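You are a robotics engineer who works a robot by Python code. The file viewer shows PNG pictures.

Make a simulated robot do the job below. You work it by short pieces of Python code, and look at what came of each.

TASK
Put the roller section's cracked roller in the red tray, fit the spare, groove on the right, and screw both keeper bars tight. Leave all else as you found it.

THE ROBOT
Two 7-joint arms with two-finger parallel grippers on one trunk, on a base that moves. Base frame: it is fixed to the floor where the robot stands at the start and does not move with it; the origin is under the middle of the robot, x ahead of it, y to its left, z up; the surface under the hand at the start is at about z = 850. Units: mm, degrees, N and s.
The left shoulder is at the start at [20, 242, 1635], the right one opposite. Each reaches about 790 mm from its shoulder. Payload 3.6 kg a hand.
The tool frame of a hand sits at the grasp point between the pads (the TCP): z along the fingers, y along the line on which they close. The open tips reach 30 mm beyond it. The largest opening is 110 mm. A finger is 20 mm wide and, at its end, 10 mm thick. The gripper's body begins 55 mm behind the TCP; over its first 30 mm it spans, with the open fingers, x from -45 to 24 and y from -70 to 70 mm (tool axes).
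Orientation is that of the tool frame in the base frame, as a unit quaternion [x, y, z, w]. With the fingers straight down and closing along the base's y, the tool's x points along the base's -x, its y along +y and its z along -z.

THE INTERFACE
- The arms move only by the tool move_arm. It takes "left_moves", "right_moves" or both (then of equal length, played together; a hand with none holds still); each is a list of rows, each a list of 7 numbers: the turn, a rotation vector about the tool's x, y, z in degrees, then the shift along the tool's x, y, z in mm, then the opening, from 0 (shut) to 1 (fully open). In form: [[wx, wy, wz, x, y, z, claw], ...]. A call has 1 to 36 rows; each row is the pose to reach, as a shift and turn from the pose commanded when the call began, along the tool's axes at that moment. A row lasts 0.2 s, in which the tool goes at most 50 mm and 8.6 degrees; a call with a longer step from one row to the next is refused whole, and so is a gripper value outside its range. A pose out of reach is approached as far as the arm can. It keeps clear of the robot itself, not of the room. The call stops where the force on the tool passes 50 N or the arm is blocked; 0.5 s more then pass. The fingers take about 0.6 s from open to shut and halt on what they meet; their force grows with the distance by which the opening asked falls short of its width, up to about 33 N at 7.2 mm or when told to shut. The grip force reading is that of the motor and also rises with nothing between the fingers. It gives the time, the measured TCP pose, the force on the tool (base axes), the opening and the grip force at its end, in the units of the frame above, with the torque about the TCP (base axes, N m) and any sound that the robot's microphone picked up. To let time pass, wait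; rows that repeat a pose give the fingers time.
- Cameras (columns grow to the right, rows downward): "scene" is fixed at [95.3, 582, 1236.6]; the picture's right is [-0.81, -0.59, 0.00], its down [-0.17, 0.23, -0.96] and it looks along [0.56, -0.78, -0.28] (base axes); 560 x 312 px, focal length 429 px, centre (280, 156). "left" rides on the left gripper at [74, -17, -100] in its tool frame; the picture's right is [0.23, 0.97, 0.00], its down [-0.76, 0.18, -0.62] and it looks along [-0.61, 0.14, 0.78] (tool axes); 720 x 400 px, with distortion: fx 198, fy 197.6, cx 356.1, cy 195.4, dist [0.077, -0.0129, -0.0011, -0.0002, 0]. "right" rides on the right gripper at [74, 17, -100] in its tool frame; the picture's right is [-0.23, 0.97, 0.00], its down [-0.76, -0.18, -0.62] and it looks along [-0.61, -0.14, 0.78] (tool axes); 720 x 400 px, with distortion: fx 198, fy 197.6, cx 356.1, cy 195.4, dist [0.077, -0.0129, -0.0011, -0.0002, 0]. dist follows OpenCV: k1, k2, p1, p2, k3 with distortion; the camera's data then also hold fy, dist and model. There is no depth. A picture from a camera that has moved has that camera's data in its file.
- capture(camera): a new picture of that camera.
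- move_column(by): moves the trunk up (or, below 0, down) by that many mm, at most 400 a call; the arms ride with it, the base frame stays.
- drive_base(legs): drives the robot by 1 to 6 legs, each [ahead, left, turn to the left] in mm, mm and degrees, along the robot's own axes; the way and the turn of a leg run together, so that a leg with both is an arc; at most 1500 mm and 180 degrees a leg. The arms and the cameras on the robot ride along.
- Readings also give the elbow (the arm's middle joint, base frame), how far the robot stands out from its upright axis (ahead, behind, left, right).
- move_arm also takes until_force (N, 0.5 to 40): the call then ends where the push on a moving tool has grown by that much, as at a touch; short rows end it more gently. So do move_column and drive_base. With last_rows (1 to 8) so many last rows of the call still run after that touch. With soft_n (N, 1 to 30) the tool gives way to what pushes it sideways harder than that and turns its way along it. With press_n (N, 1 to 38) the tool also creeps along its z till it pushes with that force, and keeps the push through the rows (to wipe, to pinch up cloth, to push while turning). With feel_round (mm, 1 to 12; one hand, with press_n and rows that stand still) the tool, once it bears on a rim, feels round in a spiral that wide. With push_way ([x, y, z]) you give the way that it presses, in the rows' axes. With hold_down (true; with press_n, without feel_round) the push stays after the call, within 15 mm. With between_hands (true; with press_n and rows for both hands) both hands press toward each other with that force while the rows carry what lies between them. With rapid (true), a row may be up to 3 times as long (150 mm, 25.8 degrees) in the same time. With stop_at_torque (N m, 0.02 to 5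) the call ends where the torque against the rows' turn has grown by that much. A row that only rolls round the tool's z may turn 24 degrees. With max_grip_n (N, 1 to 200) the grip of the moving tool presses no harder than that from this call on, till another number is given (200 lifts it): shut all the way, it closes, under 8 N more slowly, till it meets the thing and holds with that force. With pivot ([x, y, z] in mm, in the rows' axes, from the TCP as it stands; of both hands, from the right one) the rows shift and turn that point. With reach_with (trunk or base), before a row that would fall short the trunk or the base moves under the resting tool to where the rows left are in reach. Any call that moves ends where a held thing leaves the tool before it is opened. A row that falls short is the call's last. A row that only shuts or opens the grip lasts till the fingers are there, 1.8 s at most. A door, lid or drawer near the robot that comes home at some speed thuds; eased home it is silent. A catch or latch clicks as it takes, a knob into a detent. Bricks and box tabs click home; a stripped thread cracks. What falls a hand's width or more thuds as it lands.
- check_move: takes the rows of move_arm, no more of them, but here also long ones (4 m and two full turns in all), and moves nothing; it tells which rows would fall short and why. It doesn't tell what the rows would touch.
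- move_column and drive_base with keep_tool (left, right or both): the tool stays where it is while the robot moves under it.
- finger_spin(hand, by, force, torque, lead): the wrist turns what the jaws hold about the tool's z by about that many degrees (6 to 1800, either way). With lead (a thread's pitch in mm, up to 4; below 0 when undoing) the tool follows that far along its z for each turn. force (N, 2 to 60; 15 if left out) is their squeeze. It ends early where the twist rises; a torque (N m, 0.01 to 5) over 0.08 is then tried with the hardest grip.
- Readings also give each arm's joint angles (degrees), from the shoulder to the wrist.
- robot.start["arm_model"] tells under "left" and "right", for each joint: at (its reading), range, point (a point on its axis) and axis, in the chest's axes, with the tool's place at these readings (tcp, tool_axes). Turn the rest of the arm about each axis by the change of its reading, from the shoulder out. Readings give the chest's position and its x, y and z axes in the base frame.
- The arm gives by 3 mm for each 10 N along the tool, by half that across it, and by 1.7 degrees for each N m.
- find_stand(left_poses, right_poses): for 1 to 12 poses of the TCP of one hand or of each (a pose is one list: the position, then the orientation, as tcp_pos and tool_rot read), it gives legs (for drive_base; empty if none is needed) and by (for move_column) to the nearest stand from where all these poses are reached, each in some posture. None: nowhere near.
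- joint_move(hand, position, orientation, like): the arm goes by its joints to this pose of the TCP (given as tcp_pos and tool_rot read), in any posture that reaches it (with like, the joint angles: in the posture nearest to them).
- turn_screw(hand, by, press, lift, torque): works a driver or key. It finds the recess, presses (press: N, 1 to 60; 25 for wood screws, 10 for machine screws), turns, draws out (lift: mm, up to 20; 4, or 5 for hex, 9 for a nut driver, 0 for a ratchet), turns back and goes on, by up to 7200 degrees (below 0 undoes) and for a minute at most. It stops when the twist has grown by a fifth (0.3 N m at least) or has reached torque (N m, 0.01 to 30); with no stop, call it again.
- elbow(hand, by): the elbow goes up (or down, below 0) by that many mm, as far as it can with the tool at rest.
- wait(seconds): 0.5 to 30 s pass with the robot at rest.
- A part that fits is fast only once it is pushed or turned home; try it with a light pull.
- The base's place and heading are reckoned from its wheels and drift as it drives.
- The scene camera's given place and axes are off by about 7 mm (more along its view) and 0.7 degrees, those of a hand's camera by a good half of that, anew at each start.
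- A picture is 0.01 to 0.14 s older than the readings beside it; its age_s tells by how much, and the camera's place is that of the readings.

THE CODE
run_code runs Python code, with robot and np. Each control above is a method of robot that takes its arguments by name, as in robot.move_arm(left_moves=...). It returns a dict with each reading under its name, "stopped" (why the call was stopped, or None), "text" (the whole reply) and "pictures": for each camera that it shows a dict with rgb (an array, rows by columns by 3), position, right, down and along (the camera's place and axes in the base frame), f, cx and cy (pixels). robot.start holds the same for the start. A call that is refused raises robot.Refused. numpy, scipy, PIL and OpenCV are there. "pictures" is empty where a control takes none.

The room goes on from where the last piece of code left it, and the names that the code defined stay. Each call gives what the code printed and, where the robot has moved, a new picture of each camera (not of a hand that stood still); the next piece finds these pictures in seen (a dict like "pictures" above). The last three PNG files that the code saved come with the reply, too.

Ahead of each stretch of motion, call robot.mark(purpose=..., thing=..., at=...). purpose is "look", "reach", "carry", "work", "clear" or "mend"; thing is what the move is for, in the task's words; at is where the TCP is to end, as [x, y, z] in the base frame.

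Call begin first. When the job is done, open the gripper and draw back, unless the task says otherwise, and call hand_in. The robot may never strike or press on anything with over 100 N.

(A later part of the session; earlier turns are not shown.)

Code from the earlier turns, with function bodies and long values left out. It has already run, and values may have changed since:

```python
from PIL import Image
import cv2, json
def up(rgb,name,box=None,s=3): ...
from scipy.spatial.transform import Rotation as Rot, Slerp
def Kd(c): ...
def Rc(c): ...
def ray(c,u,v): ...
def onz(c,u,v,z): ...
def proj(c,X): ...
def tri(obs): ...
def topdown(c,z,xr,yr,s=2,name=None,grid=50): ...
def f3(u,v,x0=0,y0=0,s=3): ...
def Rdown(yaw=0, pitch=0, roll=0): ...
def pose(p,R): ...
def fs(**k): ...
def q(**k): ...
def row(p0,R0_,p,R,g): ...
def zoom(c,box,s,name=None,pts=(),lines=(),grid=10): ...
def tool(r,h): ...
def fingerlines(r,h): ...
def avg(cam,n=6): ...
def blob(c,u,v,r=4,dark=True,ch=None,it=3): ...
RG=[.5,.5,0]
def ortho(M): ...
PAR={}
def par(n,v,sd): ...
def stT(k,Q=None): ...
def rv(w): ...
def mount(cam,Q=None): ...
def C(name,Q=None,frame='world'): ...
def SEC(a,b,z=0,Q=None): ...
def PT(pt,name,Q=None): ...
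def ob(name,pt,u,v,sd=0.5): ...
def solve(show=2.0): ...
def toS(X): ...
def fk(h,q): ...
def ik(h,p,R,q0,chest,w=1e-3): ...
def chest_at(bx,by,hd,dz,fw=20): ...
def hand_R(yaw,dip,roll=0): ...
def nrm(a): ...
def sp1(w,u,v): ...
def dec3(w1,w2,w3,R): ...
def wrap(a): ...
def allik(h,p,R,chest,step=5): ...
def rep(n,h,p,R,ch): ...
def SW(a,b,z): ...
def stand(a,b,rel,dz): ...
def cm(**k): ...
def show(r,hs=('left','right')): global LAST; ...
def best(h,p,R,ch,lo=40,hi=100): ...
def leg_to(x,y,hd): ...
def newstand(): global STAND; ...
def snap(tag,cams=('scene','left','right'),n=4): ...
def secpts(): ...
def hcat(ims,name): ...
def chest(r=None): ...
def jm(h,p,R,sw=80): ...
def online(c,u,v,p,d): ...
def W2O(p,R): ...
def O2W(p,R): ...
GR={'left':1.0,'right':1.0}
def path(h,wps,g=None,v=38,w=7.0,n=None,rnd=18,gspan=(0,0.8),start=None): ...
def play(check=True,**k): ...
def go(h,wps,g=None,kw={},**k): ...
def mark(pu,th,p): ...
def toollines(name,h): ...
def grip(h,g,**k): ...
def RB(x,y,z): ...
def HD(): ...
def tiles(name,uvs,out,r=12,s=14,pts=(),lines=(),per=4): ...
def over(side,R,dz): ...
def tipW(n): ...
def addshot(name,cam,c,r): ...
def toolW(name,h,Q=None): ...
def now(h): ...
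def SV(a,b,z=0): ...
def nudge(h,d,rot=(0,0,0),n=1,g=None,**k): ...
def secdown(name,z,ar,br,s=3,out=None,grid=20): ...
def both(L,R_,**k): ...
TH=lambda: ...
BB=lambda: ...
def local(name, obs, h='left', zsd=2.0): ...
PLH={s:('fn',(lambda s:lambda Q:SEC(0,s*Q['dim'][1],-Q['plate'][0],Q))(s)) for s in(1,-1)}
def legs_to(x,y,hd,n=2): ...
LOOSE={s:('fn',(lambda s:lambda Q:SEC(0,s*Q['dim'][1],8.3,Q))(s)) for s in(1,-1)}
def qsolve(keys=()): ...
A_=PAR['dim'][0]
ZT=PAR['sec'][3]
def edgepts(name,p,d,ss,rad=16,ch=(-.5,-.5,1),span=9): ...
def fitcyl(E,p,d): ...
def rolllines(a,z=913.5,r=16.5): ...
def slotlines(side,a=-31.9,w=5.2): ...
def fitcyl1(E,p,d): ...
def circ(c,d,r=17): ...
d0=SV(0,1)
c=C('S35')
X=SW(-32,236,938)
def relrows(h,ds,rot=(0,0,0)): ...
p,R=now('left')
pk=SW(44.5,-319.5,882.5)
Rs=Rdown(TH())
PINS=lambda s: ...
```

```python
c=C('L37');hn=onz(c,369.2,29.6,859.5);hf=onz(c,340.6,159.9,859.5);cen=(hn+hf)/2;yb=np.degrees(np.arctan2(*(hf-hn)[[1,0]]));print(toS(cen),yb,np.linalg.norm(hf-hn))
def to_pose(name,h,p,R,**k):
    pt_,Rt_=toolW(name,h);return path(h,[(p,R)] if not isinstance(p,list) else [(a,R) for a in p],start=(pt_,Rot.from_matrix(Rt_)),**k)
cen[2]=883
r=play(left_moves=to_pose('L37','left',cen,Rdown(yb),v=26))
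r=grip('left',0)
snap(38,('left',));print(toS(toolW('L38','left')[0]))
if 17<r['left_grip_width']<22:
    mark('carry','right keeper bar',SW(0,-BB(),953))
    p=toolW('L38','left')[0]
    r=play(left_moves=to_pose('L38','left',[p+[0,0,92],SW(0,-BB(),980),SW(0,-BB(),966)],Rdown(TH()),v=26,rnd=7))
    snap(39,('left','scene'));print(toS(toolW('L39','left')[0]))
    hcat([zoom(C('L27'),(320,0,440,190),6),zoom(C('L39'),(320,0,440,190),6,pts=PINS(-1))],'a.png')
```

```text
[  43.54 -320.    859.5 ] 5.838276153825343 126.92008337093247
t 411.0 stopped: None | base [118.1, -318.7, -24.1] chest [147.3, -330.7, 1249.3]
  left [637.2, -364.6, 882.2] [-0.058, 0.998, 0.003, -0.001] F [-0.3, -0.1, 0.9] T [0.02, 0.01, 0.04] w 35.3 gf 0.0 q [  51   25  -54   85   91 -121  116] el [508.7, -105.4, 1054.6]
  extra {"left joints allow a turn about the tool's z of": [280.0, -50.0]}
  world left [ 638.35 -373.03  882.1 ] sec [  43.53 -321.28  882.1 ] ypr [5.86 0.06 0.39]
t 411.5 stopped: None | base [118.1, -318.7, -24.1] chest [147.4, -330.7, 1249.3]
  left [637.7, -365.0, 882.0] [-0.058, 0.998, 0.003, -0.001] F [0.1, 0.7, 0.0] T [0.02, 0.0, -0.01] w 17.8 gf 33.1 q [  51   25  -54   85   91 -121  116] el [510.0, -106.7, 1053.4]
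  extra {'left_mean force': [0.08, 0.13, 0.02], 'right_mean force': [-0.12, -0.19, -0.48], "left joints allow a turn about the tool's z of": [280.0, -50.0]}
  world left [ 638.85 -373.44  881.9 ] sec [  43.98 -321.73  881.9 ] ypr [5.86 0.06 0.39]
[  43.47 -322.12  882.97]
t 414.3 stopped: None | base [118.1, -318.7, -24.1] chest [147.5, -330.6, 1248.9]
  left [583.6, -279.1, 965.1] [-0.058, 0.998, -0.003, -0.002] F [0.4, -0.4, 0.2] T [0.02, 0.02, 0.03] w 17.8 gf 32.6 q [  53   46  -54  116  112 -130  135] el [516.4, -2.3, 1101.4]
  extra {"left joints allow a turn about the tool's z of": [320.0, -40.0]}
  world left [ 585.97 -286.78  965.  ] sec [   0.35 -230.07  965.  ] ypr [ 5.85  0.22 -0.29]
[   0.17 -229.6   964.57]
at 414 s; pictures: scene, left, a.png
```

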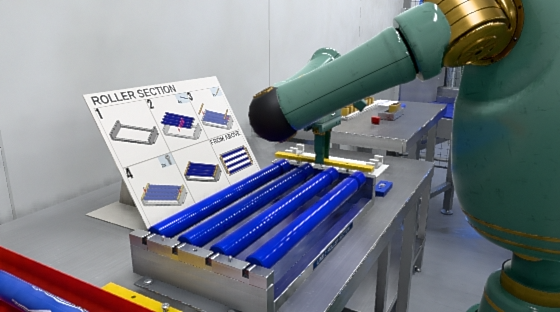

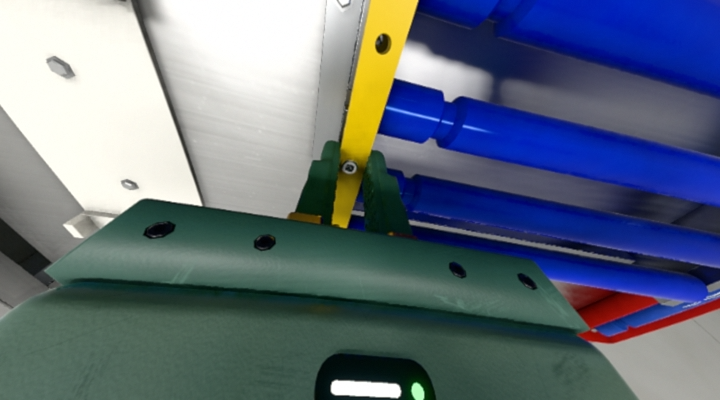

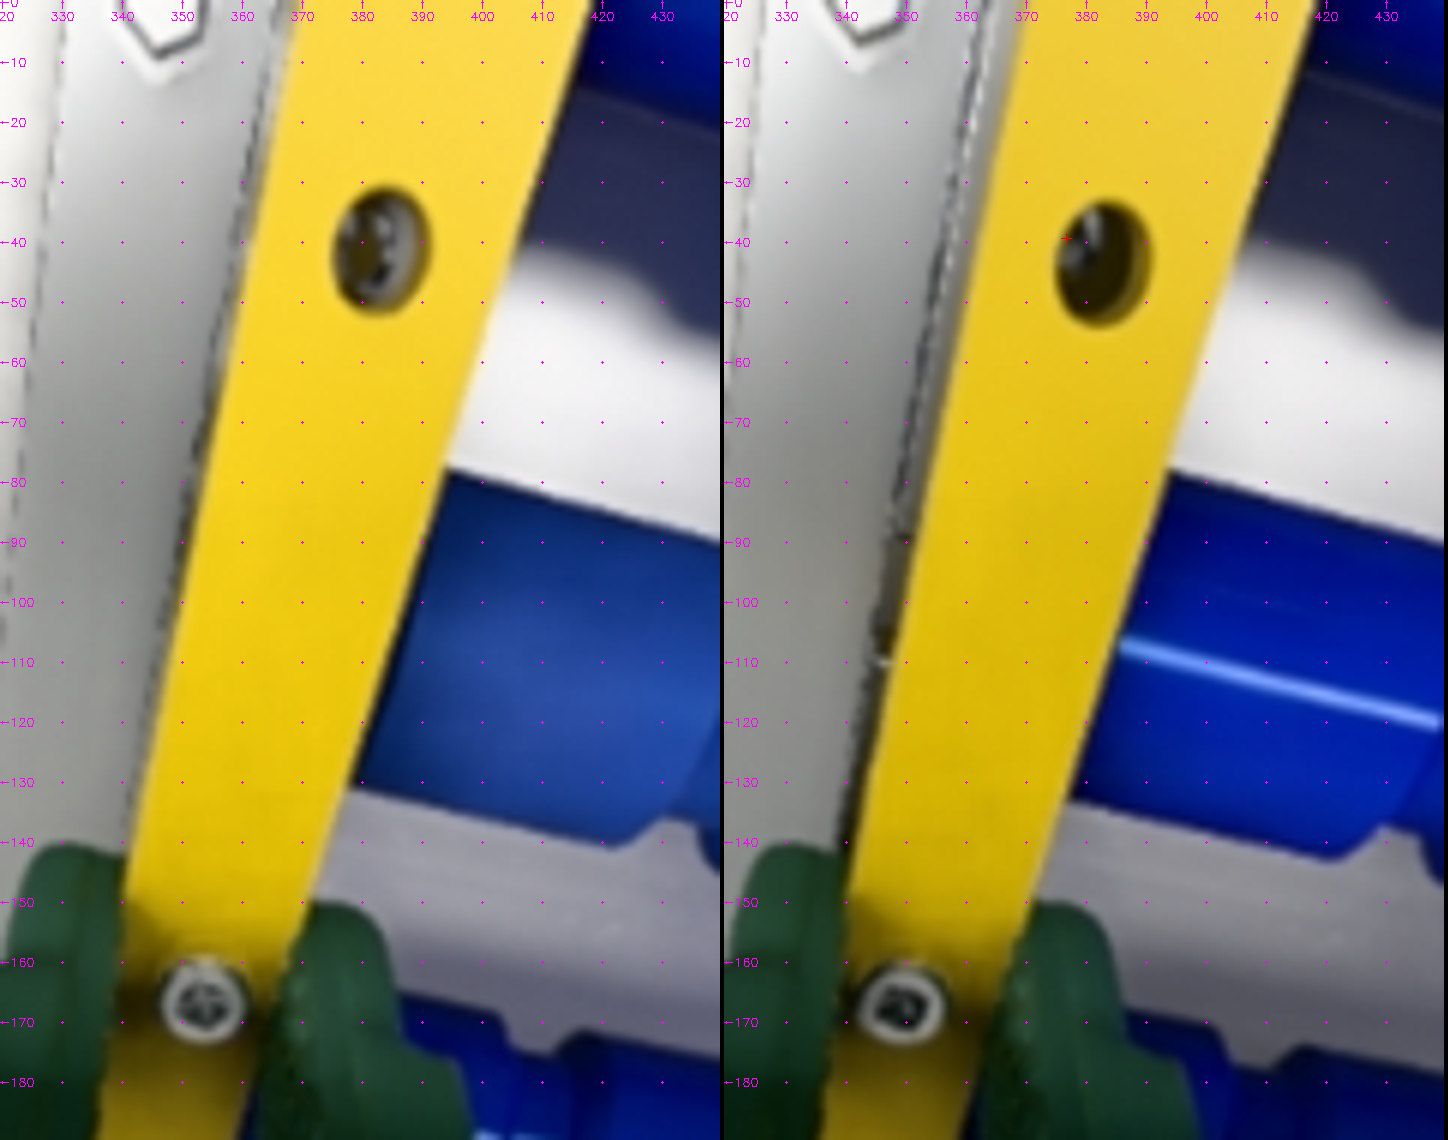

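```python
def intool(name,u,v,z,h='left'): return onz(C(name,frame=h),u,v,z)
for n,uv in(('L26',(383.2,41.5)),('L27',(383.2,41.5)),('L39',(382.9,43.6))):
    p,R=toolW(n,'left');t=intool(n,*uv,23.3);print(n,t,'hole',toS(p+R@t),'flange bolt corner',toS(onz(C(n),*{'L26':(345,6),'L27':(346,9),'L39':(342.5,6.8)}[n],856)))
print('pin L27',toS(onz(C('L27'),379.3,41.5,927)),'pin L26',toS(onz(C('L26'),383.8,42,927)))
print('screw',intool('L39',349.3,167.5,19.5),intool('L27',353.6,167,19.5))
```

```text
L26 [64.   -0.03 23.3 ] hole [ -64.41 -232.53  929.58] flange bolt corner [ -74.44 -255.38  856.  ]
L27 [64.   -0.03 23.3 ] hole [ -64.5  -232.65  948.12] flange bolt corner [ -73.87 -255.5   856.  ]
L39 [63.29  0.07 23.3 ] hole [ -63.18 -229.52  941.45] flange bolt corner [ -74.06 -254.91  856.  ]
pin L27 [ -63.7  -232.38  927.  ] pin L26 [ -64.27 -231.92  927.  ]
screw [-1.   -1.58 19.5 ] [ 0.02  1.07 19.5 ]
at 414 s; pictures: none, as the robot has not moved
```

```python
r=play(check=False,left_moves=relrows('left',[SV(-0.7,-2.1,-z) for z in(1,3,5,7,9,10.5,12,13,14)],rot=(0.15,-0.1,0.05)),until_force=5)
snap(40,('left','scene'));print(toS(toolW('L40','left')[0]))
hcat([zoom(C('L26'),(320,0,440,190),6),zoom(C('L40'),(320,0,440,190),6)],'a.png')
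Image.fromarray(np.vstack([zoom(C(n),(260,140,400,190),10) for n in('S26','S40')])).save('b.png')
```

```text
t 416.7 stopped: stopped in row 9 (left hand): the force on the tool changed by as much as was asked; the commanded pose now lies on the row's line, as far along as the tool got | base [118.1, -318.7, -24.1] chest [147.3, -330.3, 1249.4]
  left [582.7, -281.6, 954.0] [-0.059, 0.998, -0.001, 0.001] F [1.3, 1.6, 0.6] T [0.06, 0.12, 0.16] w 17.7 gf 32.7 q [  52   45  -55  115  109 -129  134] el [510.9, -4.3, 1095.3]
  extra {"left joints allow a turn about the tool's z of": [320.0, -40.0], 'stopped in row 9 (left hand)': "the force on the tool changed by as much as was asked; the commanded pose now lies on the row's line, as far along as the tool got"}
  world left [ 585.04 -289.27  953.9 ] sec [  -0.84 -232.45  953.9 ] ypr [ 5.97 -0.14 -0.08]
[  -0.61 -232.43  954.38]
Traceback (most recent call last):
  File "code63", line 5, in <module>
    Image.fromarray(np.vstack([zoom(C(n),(260,140,400,190),10) for n in('S26','S40')])).save('b.png')
                                    ~^^^
  File "code9", line 33, in C
    s=SH[name];mp,mR=mount(s['cam'],Q)
      ~~^^^^^^
KeyError: 'S26'
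at 417 s; pictures: scene, left, a.png
```

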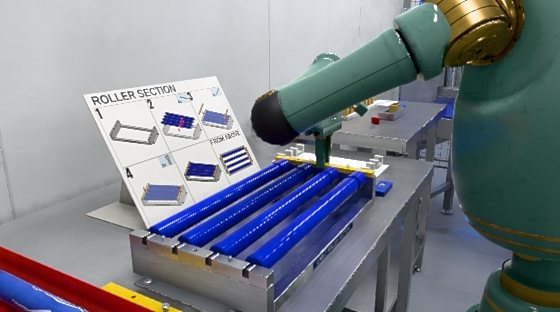

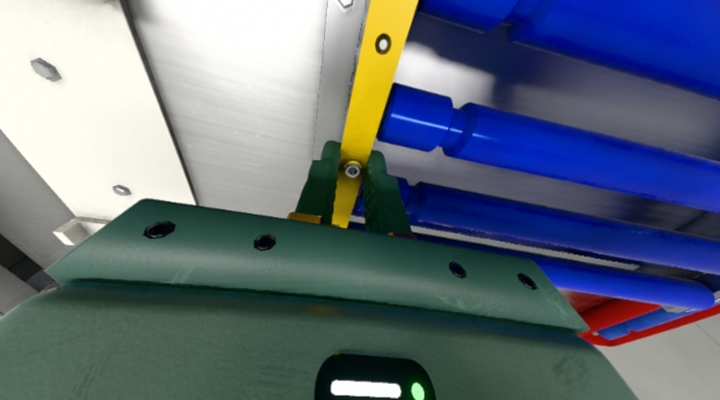

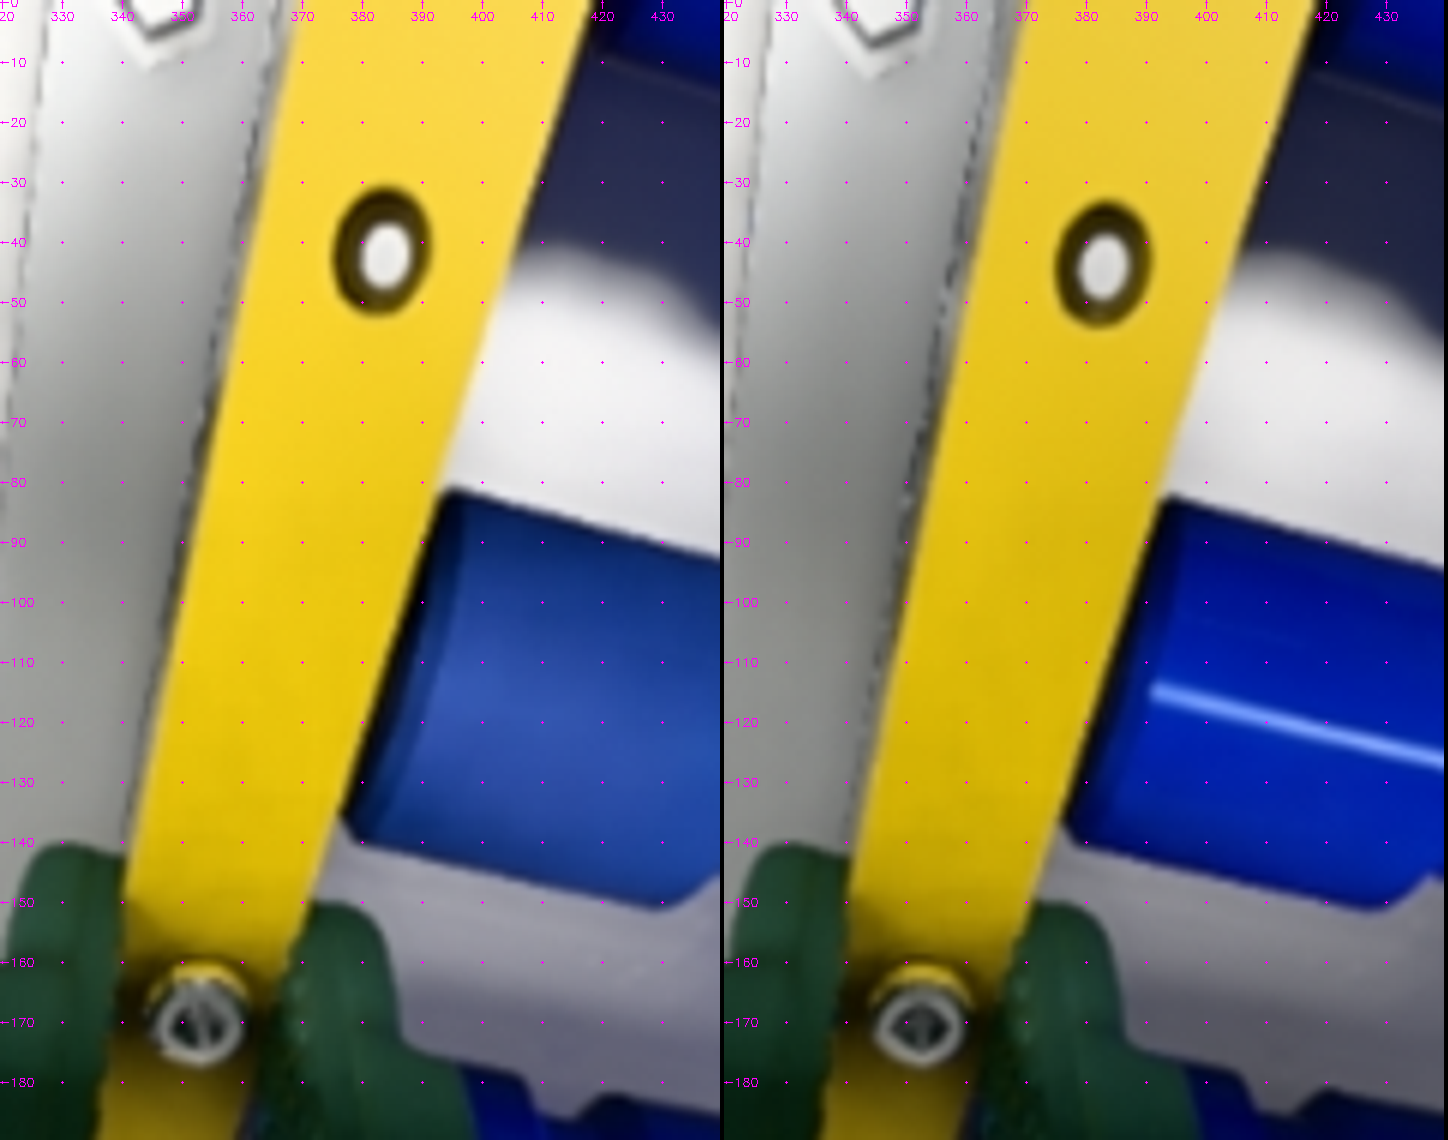

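```python
t=intool('L40',352.5,170.6,14.5);print(t,intool('L40',382.9,43.6,23.3))
mark('reach','right keeper bar screw',SW(0,-BB(),964.5))
r=play(check=False,left_moves=[[0,0,0,0,0,0,0.25],[0,0,0,-0.7,0.3,-6,0.25],[0,0,0,-0.7,0.3,-11,0.25]])
snap(41,('left','scene'))
c=C('L41');hp=[PT(('hole',-1,k),None) for k in(-1,1)]+[PT(LOOSE[-1],None)]
tiles('L41',proj(c,hp),'a.png',pts=hp,per=3,r=18,lines=toollines('L41','left'))
print(toS(toolW('L41','left')[0]))
```

```text
[ 0.22  0.36 14.5 ] [63.29  0.07 23.3 ]
t 417.9 stopped: None | base [118.1, -318.7, -24.1] chest [147.2, -330.5, 1249.4]
  left [583.2, -282.3, 964.3] [-0.059, 0.998, -0.003, 0.002] F [0.2, -0.5, 0.4] T [0.0, -0.01, -0.03] w 27.7 gf 0.0 q [  53   46  -55  116  111 -129  135] el [516.0, 0.5, 1100.9]
  extra {"left joints allow a turn about the tool's z of": [320.0, -40.0]}
  world left [ 585.53 -289.97  964.2 ] sec [  -0.43 -233.2   964.2 ] ypr [ 5.97 -0.24 -0.31]
[  -0.64 -232.49  965.74]
at 418 s; pictures: scene, left, a.png
```

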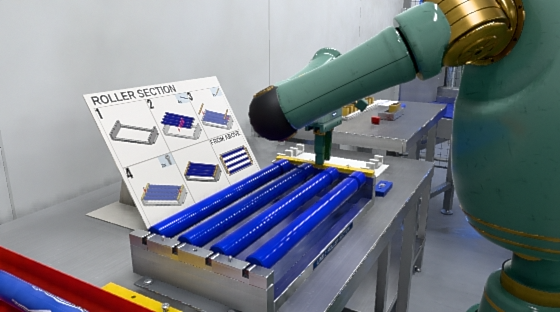

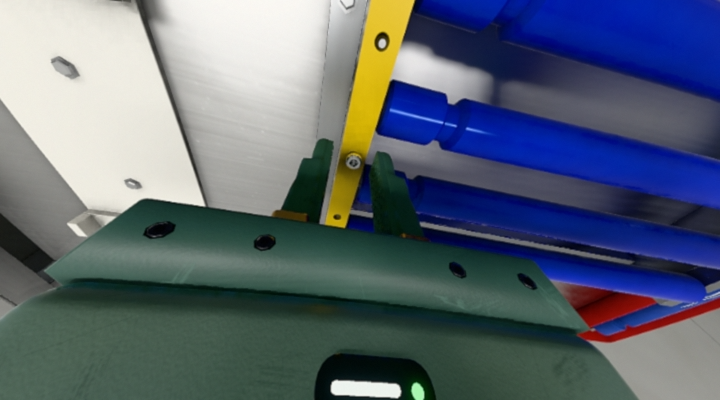

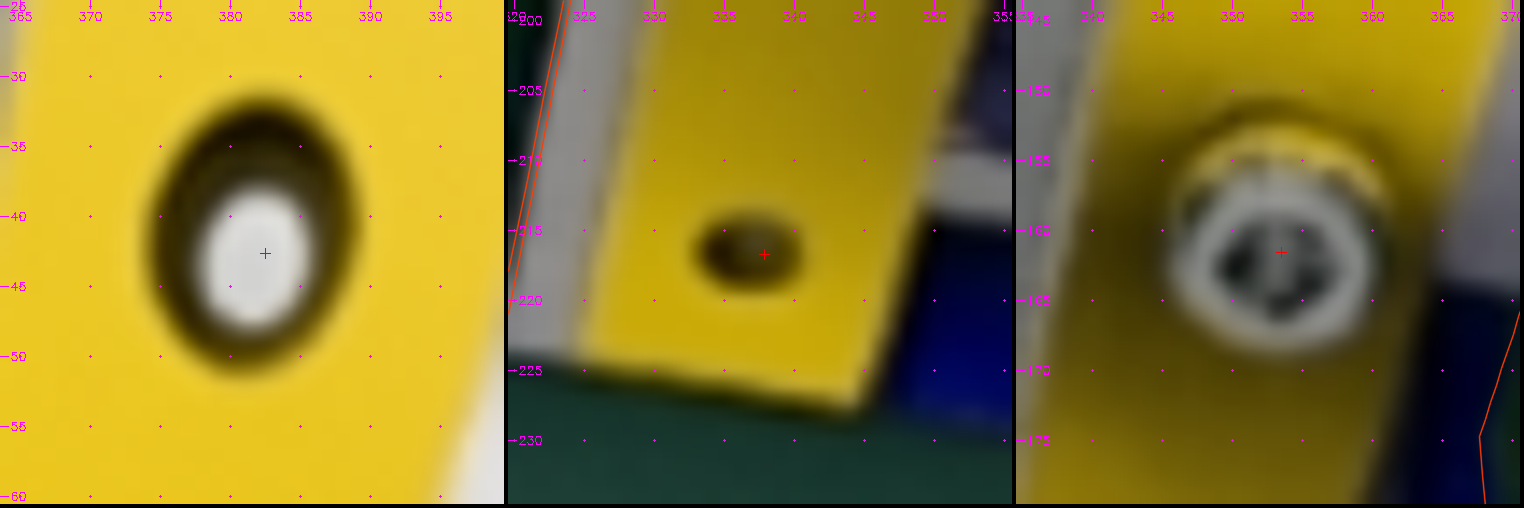

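```python
s,y,x=local('L41',[((-A_,-BB(),ZT),381.7,42.3),((A_,-BB(),ZT),336.8,216.6)])
p,R=toolW('L41','left');t=R.T@(SW(0,-BB(),937)-(p+x[:3]));print('screw in tool',t,intool('L41',353.2,162.3,t[2]-1.5))
assert abs(t[0])<1.2 and abs(t[1])<1.2
mark('work','right keeper bar screw',SW(0,-BB(),962))
r=robot.finger_spin(hand='left',by=1170,force=12,lead=1.0);show(r,('left',));GR['left']=r['left_grip_width']/110
snap(42,('left','scene'));print(toS(toolW('L42','left')[0]))
hcat([zoom(C('L42'),(313,120,393,200),10),zoom(C('S42'),(295,135,355,185),12)],'a.png')
```

```text
L41 corr [-0.02  0.68 -0.17  0.24] res px [-0.    0.    0.   -0.01] -> tool sec [  -0.59 -231.81  965.57] yaw rel 0.3 pitch/roll [-0.28 -0.28]
screw in tool [-0.45  0.33 28.57] [-0.85  0.92 27.07]
t 459.3 stopped: None | base [118.1, -318.7, -24.1] chest [147.4, -330.6, 1249.4]
  left [582.1, -280.1, 963.7] [0.739, -0.673, 0.004, 0.007] F [-0.2, 0.5, 0.5] T [-0.03, 0.01, 0.02] w 18.0 gf 0.0 q [  65   50  -70  116  108 -114 -142] el [530.8, 8.2, 1142.9]
  extra {'left_mean force': [0.01, -0.49, -0.67], 'right_mean force': [-0.25, 0.01, -0.86], 'fingers rolled': 1170.0, 'strokes': 7}
[  -0.96 -231.44  963.27]
at 459 s; pictures: scene, left, a.png
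```

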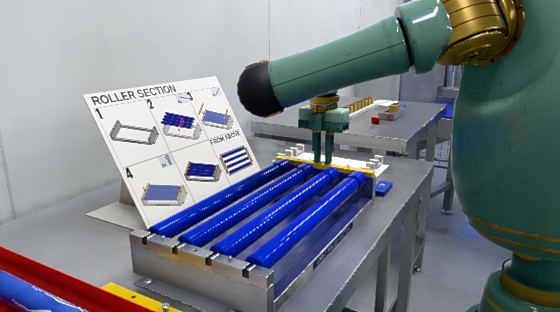

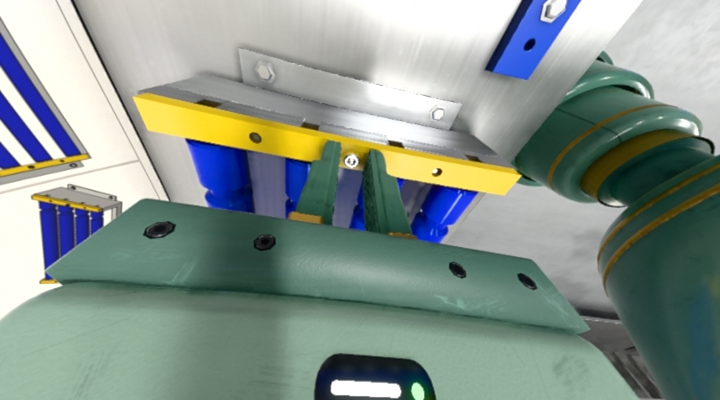

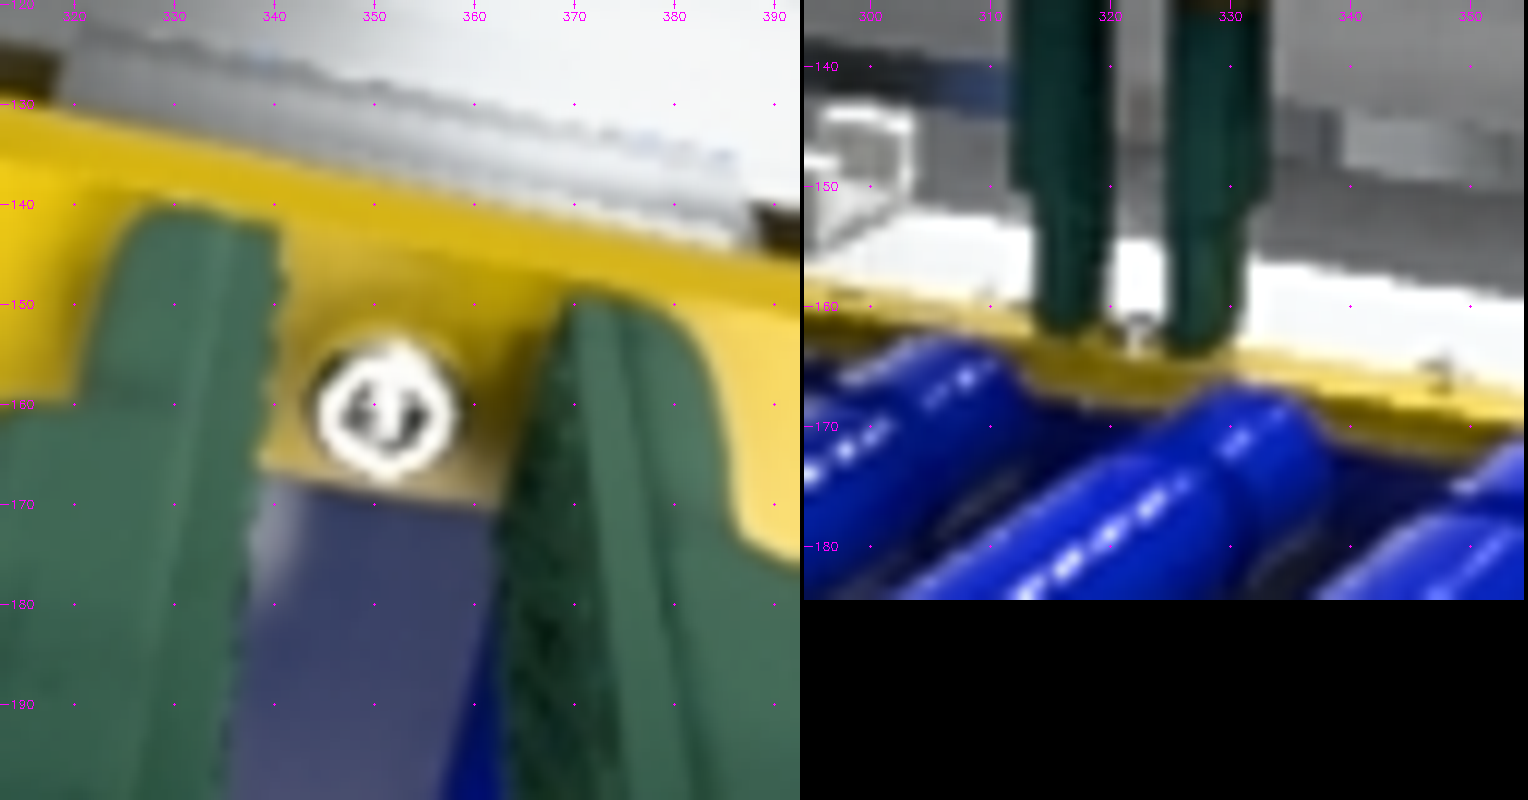

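```python
c=C('L42');hp=[PT(('hole',-1,k),None) for k in(-1,1)]
tiles('L42',proj(c,hp),'a.png',pts=hp,per=2,r=16)
def holec(name,u,v,r=11):
    im=np.asarray(C(name)['rgb'],float);u0,v0=int(round(u)),int(round(v));V,U=np.mgrid[max(v0-r,0):v0+r+1,u0-r:u0+r+1];w=im[V,U];yv=(w[...,0]+w[...,1])/2-w[...,2]
    bg=np.percentile(yv,70);m=(yv<0.62*bg).astype(np.uint8);n,lab=cv2.connectedComponents(m);k=lab[np.unravel_index(np.argmin(np.hypot(U-u,V-v)+1e3*(m==0)),m.shape)]
    return float(U[lab==k].mean()),float(V[lab==k].mean())
def headh(name,side,uv,r=11):
    c=C(name);hp=[PT(('hole',side,k),None) for k in(-1,1)];q_=[holec(name,*a,r) for a in proj(c,hp)];print(np.round(q_,1).tolist())
    s,y,x=local(name,[((k*A_,side*BB(),ZT),*a) for k,a in zip((-1,1),q_)])
    print('  head over bar, side off',online(c,*uv,SW(0,side*BB(),ZT)-x[:3],np.array([0,0,1.])))
headh('L42',-1,(351.1,161.2));headh('L41',-1,(353.2,162.5));headh('L25',-1,(353.8,150.7))
Image.fromarray(np.hstack([zoom(C(n),(310,150,335,175),20,grid=5) for n in('S0','S24','S42')])).save('b.png')
```

```text
[[436.2, 171.4], [255.4, 137.4]]
L42 corr [ 0.85  0.38  0.31 -0.19] res px [ 0.01  0.   -0.01 -0.  ] -> tool sec [  -0.07 -231.15  963.58] yaw rel 88.38 pitch/roll [0.82 0.32]
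  head over bar, side off [ 7.34 -0.5 ]
[[381.5, 41.1], [336.6, 216.3]]
L41 corr [ 0.35  0.98 -0.25  0.26] res px [-0.    0.    0.   -0.01] -> tool sec [  -0.19 -231.55  965.49] yaw rel 0.32 pitch/roll [-0.28 -0.28]
  head over bar, side off [10.54  0.68]
[[380.2, 40.7], [338.7, 205.7]]
L25 corr [0.05 0.18 0.02 0.22] res px [-0. -0.  0.  0.] -> tool sec [  -0.35 -232.42  980.45] yaw rel 0.27 pitch/roll [-0.19 -0.21]
  head over bar, side off [7.41 0.09]
at 459 s; pictures: a.png, b.png
```

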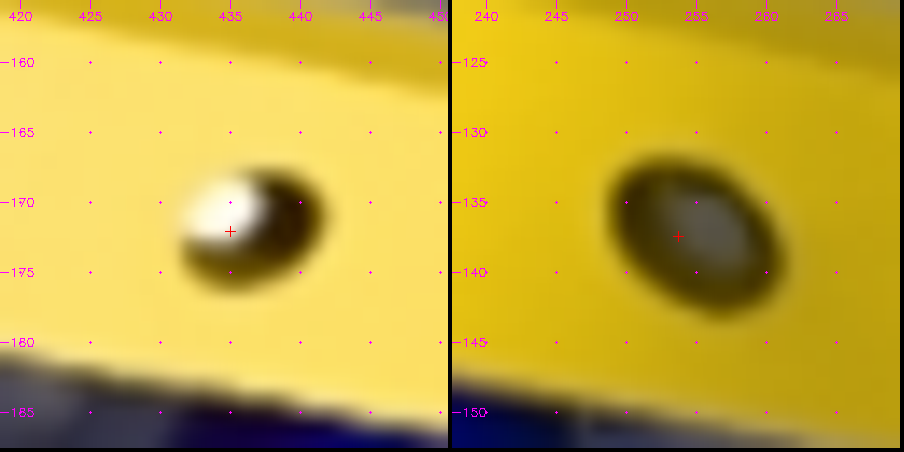

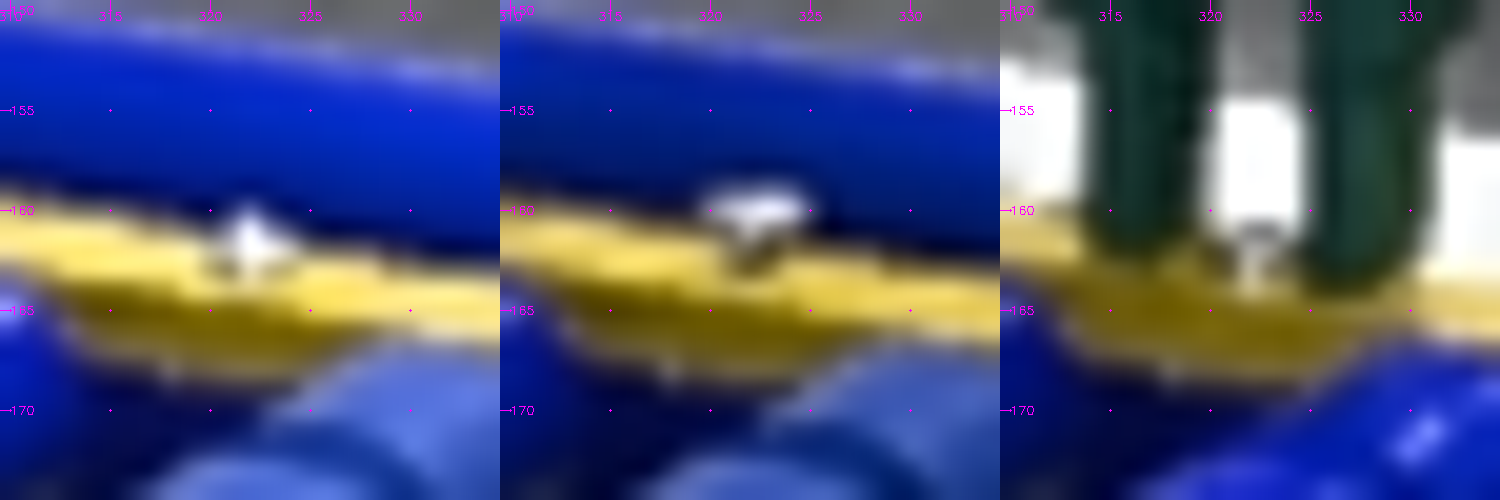

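```python
p,R=now('left')
mark('clear','right keeper bar screw',p+[0,0,50])
r=go('left',[(p+[0,0,15],R),(p+[25,-20,50],Rdown(150))],0.33,w=8,rnd=5,gspan=(0.1,0.8))
snap(43,('left','scene'),8)
X=W2O(np.array([83,39,0.]),Rdown())[0];L=legs_to(X[0],X[1],11);print(L)
mark('reach','left keeper bar',SW(0,299,883))
r=robot.drive_base(legs=L);show(r);newstand()
snap(44)
zoom(C('L44'),(200,0,720,260),3,'a.png',pts=[PT(PLH[1],None),PAR['p_lpark']]+PINS(1),grid=20)
zoom(C('R44'),(300,20,420,150),8,'b.png',pts=secpts())
Image.fromarray(np.hstack([zoom(C(n),(310,150,335,175),20,grid=5) for n in('S0','S24','S43')])).save('c.png')
```

```text
t 461.6 stopped: None | base [118.1, -318.7, -24.1] chest [147.3, -330.5, 1249.4]
  left [608.2, -300.1, 1012.7] [0.968, -0.251, -0.002, 0.002] F [0.4, -0.2, -1.0] T [-0.03, -0.02, 0.01] w 36.7 gf 0.2 q [  80   47  -78  110  118 -115  -86] el [551.2, -16.3, 1188.0]
  extra {"left joints allow a turn about the tool's z of": [110.0, -280.0]}
  world left [ 610.27 -308.13 1012.6 ] sec [  22.31 -253.82 1012.6 ] ypr [150.13  -0.16   0.23]
[[-68.0901136498891, 167.74419011345967, 17.55], [-14.33956207380748, 180.46815190832632, 17.55]]
t 464.7 stopped: None | base [74.3, 35.3, 11.1] chest [108.3, 42.5, 1249.6]
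  left [468.2, 332.3, 1013.1] [0.999, 0.05, -0.002, 0.0] F [-0.4, 0.7, -0.3] T [0.02, 0.02, 0.02] w 36.7 gf 0.0 q [  80   48  -78  110  118 -115  -86] el [260.4, 539.7, 1188.6]
  right [576.0, -295.6, 1167.6] [0.967, 0.254, -0.009, -0.005] F [0.7, 0.4, -1.0] T [0.03, -0.04, 0.03] w 31.9 gf 32.6 q [  97   71  -71   99  151 -143 -112] el [352.2, -445.7, 1256.8]
at 465 s; pictures: scene, right, left, a.png, b.png, c.png
```

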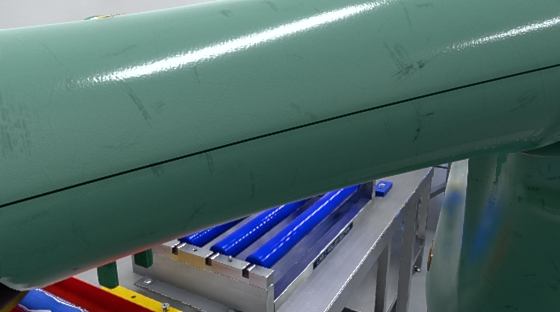

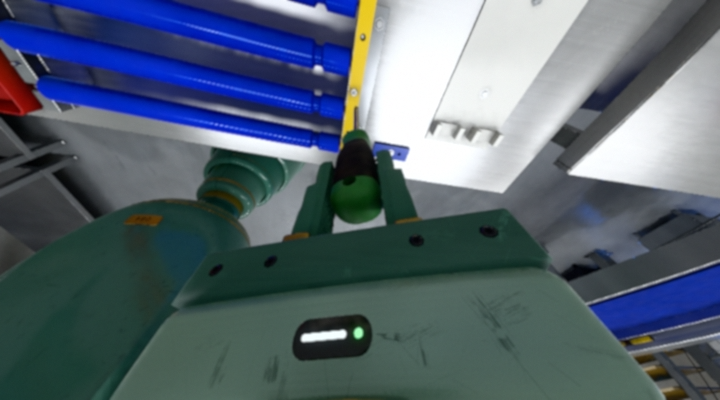

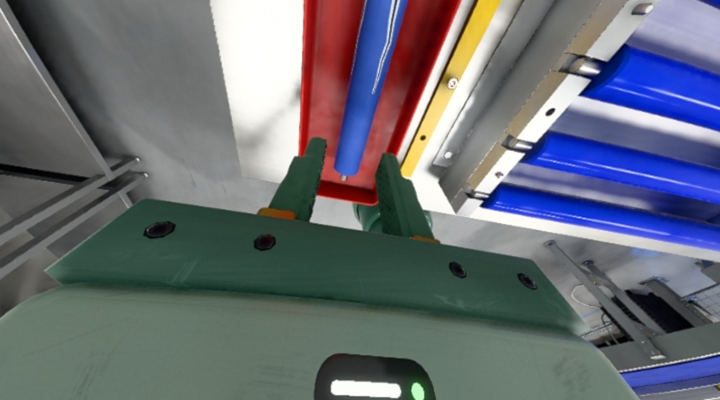

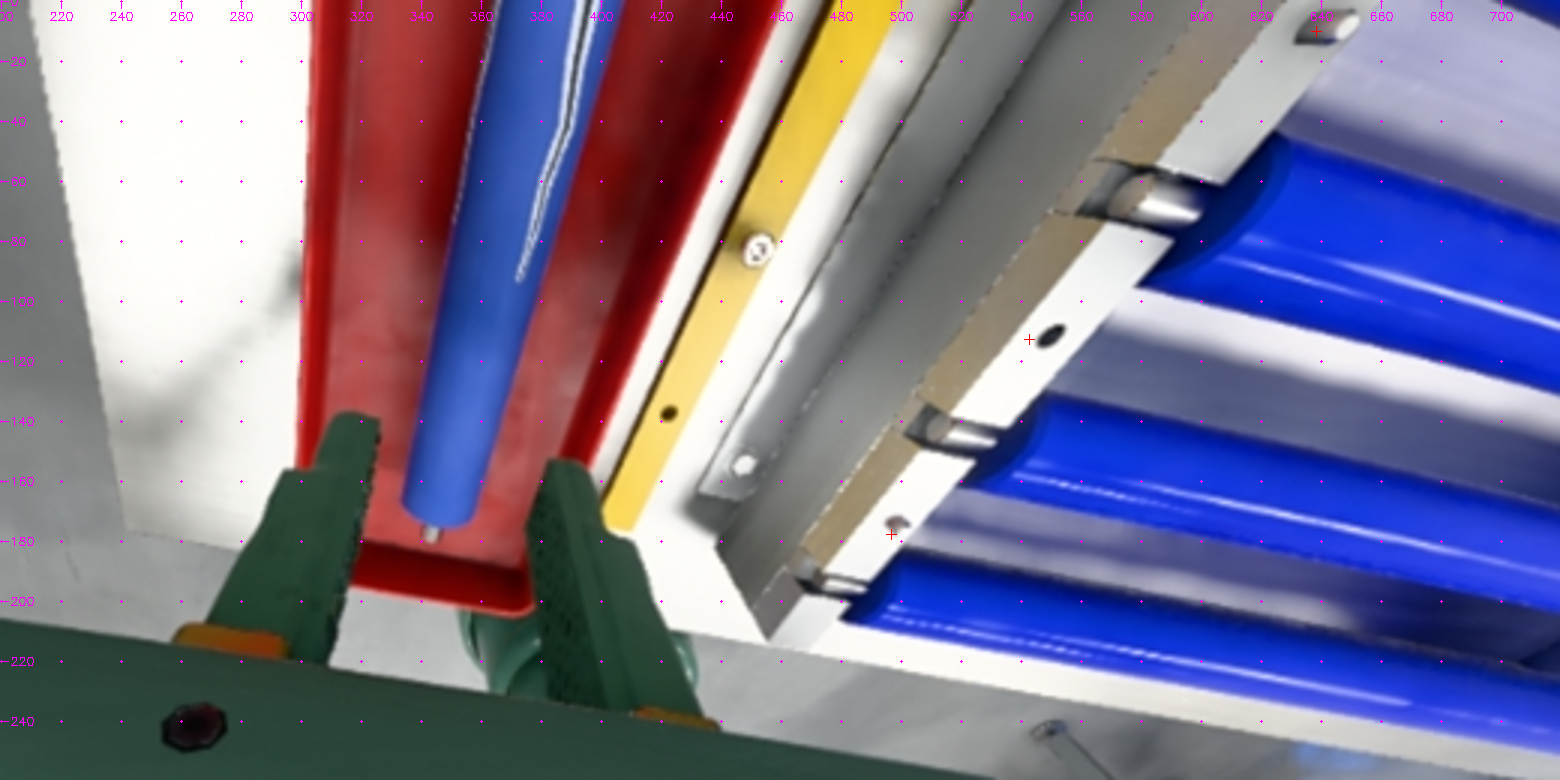

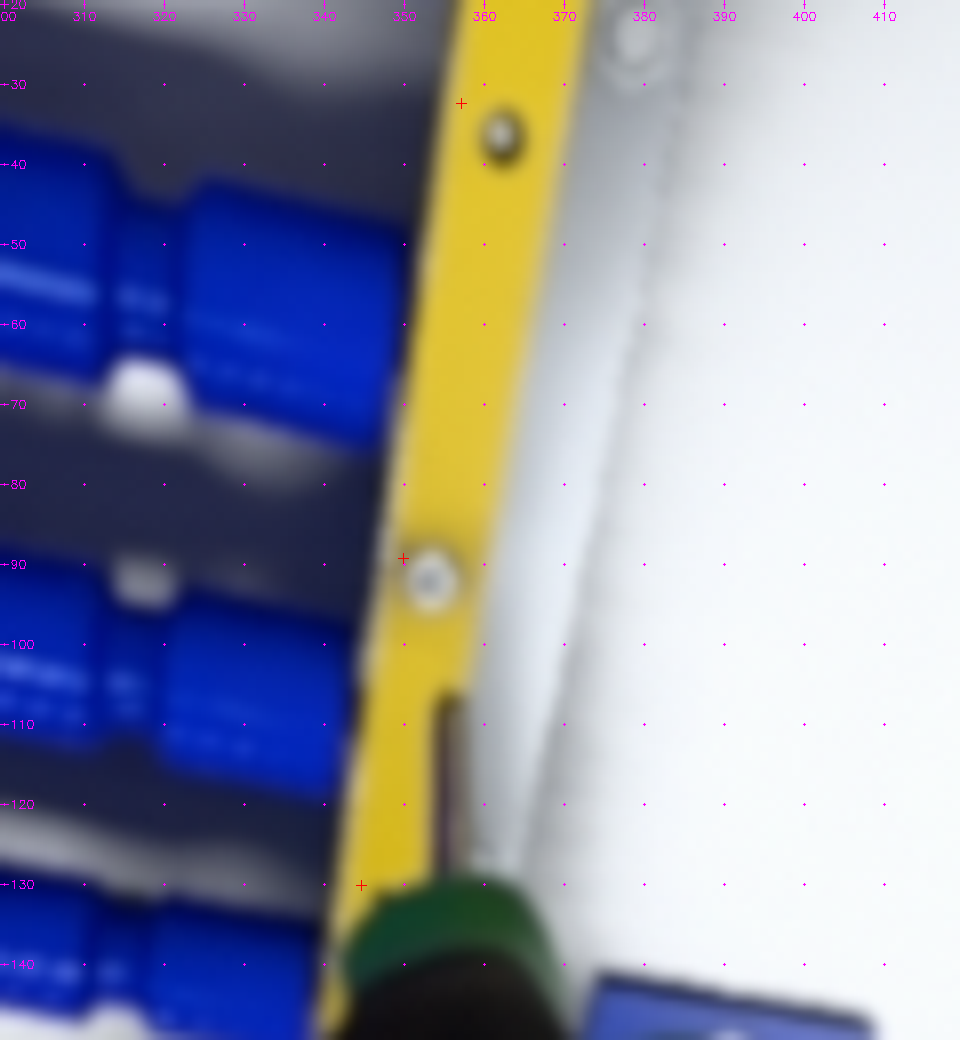

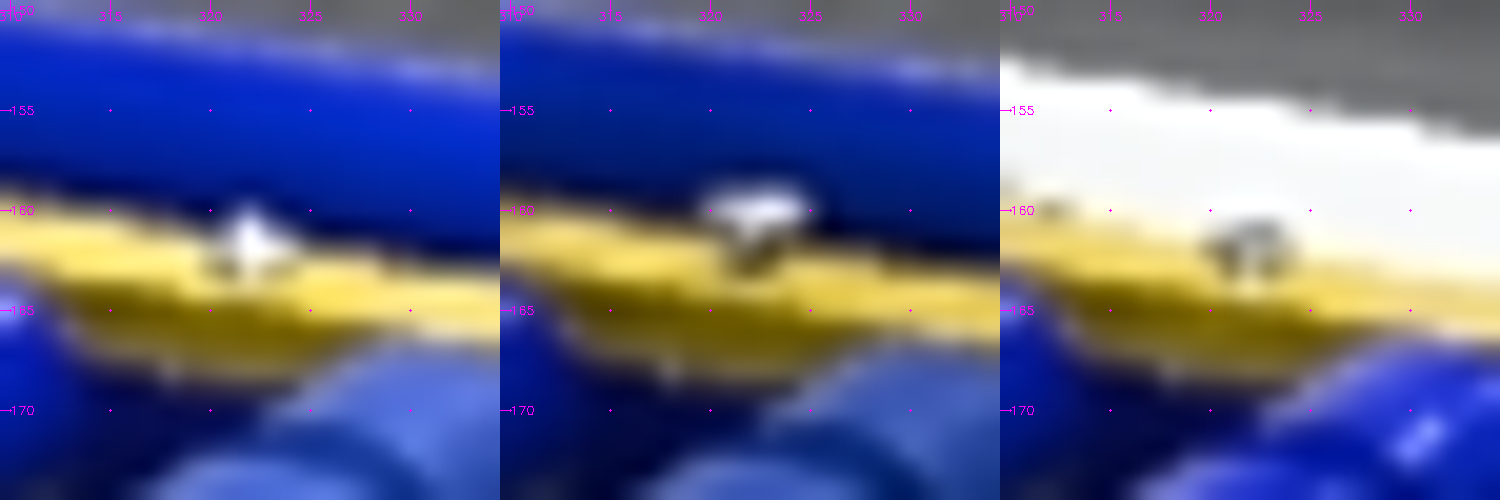

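```python
ob('L44',PLH[1],*blob(C('L44'),549.7,111.3,8),.4);ob('R44',('hole',-1,1),362.4,36.6,.5)
ob('R44',('fn',lambda Q:SEC(0,-Q['dim'][1],5.5,Q)),353.4,92,.4)
u0=holec('L23',367,35.8,8);par('p_lpark2',onz(C('L23'),*u0,859.5),[5,5,.7]);ob('L23',('free','lpark2'),*u0,.4);ob('L44',('free','lpark2'),*blob(C('L44'),422.4,137.3,5,True,RG),.4)
qsolve(('p_lpark','p_lpark2'))
hn,hf=PAR['p_lpark2'],PAR['p_lpark'];cen=(hn+hf)/2;yb=np.degrees(np.arctan2(*(hf-hn)[[1,0]]));print(toS(cen),yb)
cen[2]=883;Rb=Rdown(yb+180)
r=go('left',[(cen+[0,0,115],Rb),(cen+[0,0,70],Rb)],0.27,v=30,rnd=10)
snap(45,('left',))
zoom(C('L45'),(280,0,600,250),5,'a.png',pts=[hn,hf,PT(PLH[1],None)]+PINS(1),lines=slotlines(1))
```

```text
sec [561.79 -57.94   5.95 930.3 ] +- [0.87 0.9  0.09 0.8 ]
dim [ 63.82 231.63 124.7    9.72   2.68] +- [0.11 0.22 0.3  0.19 0.34]
p_lpark [595.31 246.51 857.07] +- [1.33 1.01 1.92]
st4 [ 5.85 -0.22 -0.18] +- [0.81 1.57 0.17]
p_lpark2 [466.96 234.17 859.2 ] +- [1.01 1.01 0.68]
cost 69.99193472732095 161
[  0.42 299.85 858.14] 5.492596628337535
t 466.4 stopped: None | base [74.4, 35.0, 11.1] chest [106.8, 44.0, 1248.7]
  left [522.9, 241.0, 954.2] [0.999, 0.049, 0.001, 0.001] F [-0.3, 0.4, 0.2] T [-0.03, 0.01, -0.02] w 29.5 gf 0.1 q [  75   28  -81   93  107 -110  -86] el [326.3, 452.1, 1151.1]
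  extra {"left joints allow a turn about the tool's z of": [90.0, -290.0]}
  world left [529.21 239.04 954.39] sec [ -1.63 298.76 954.39] ypr [-174.56    0.11    0.1 ]
at 466 s; pictures: scene, left, a.png
```

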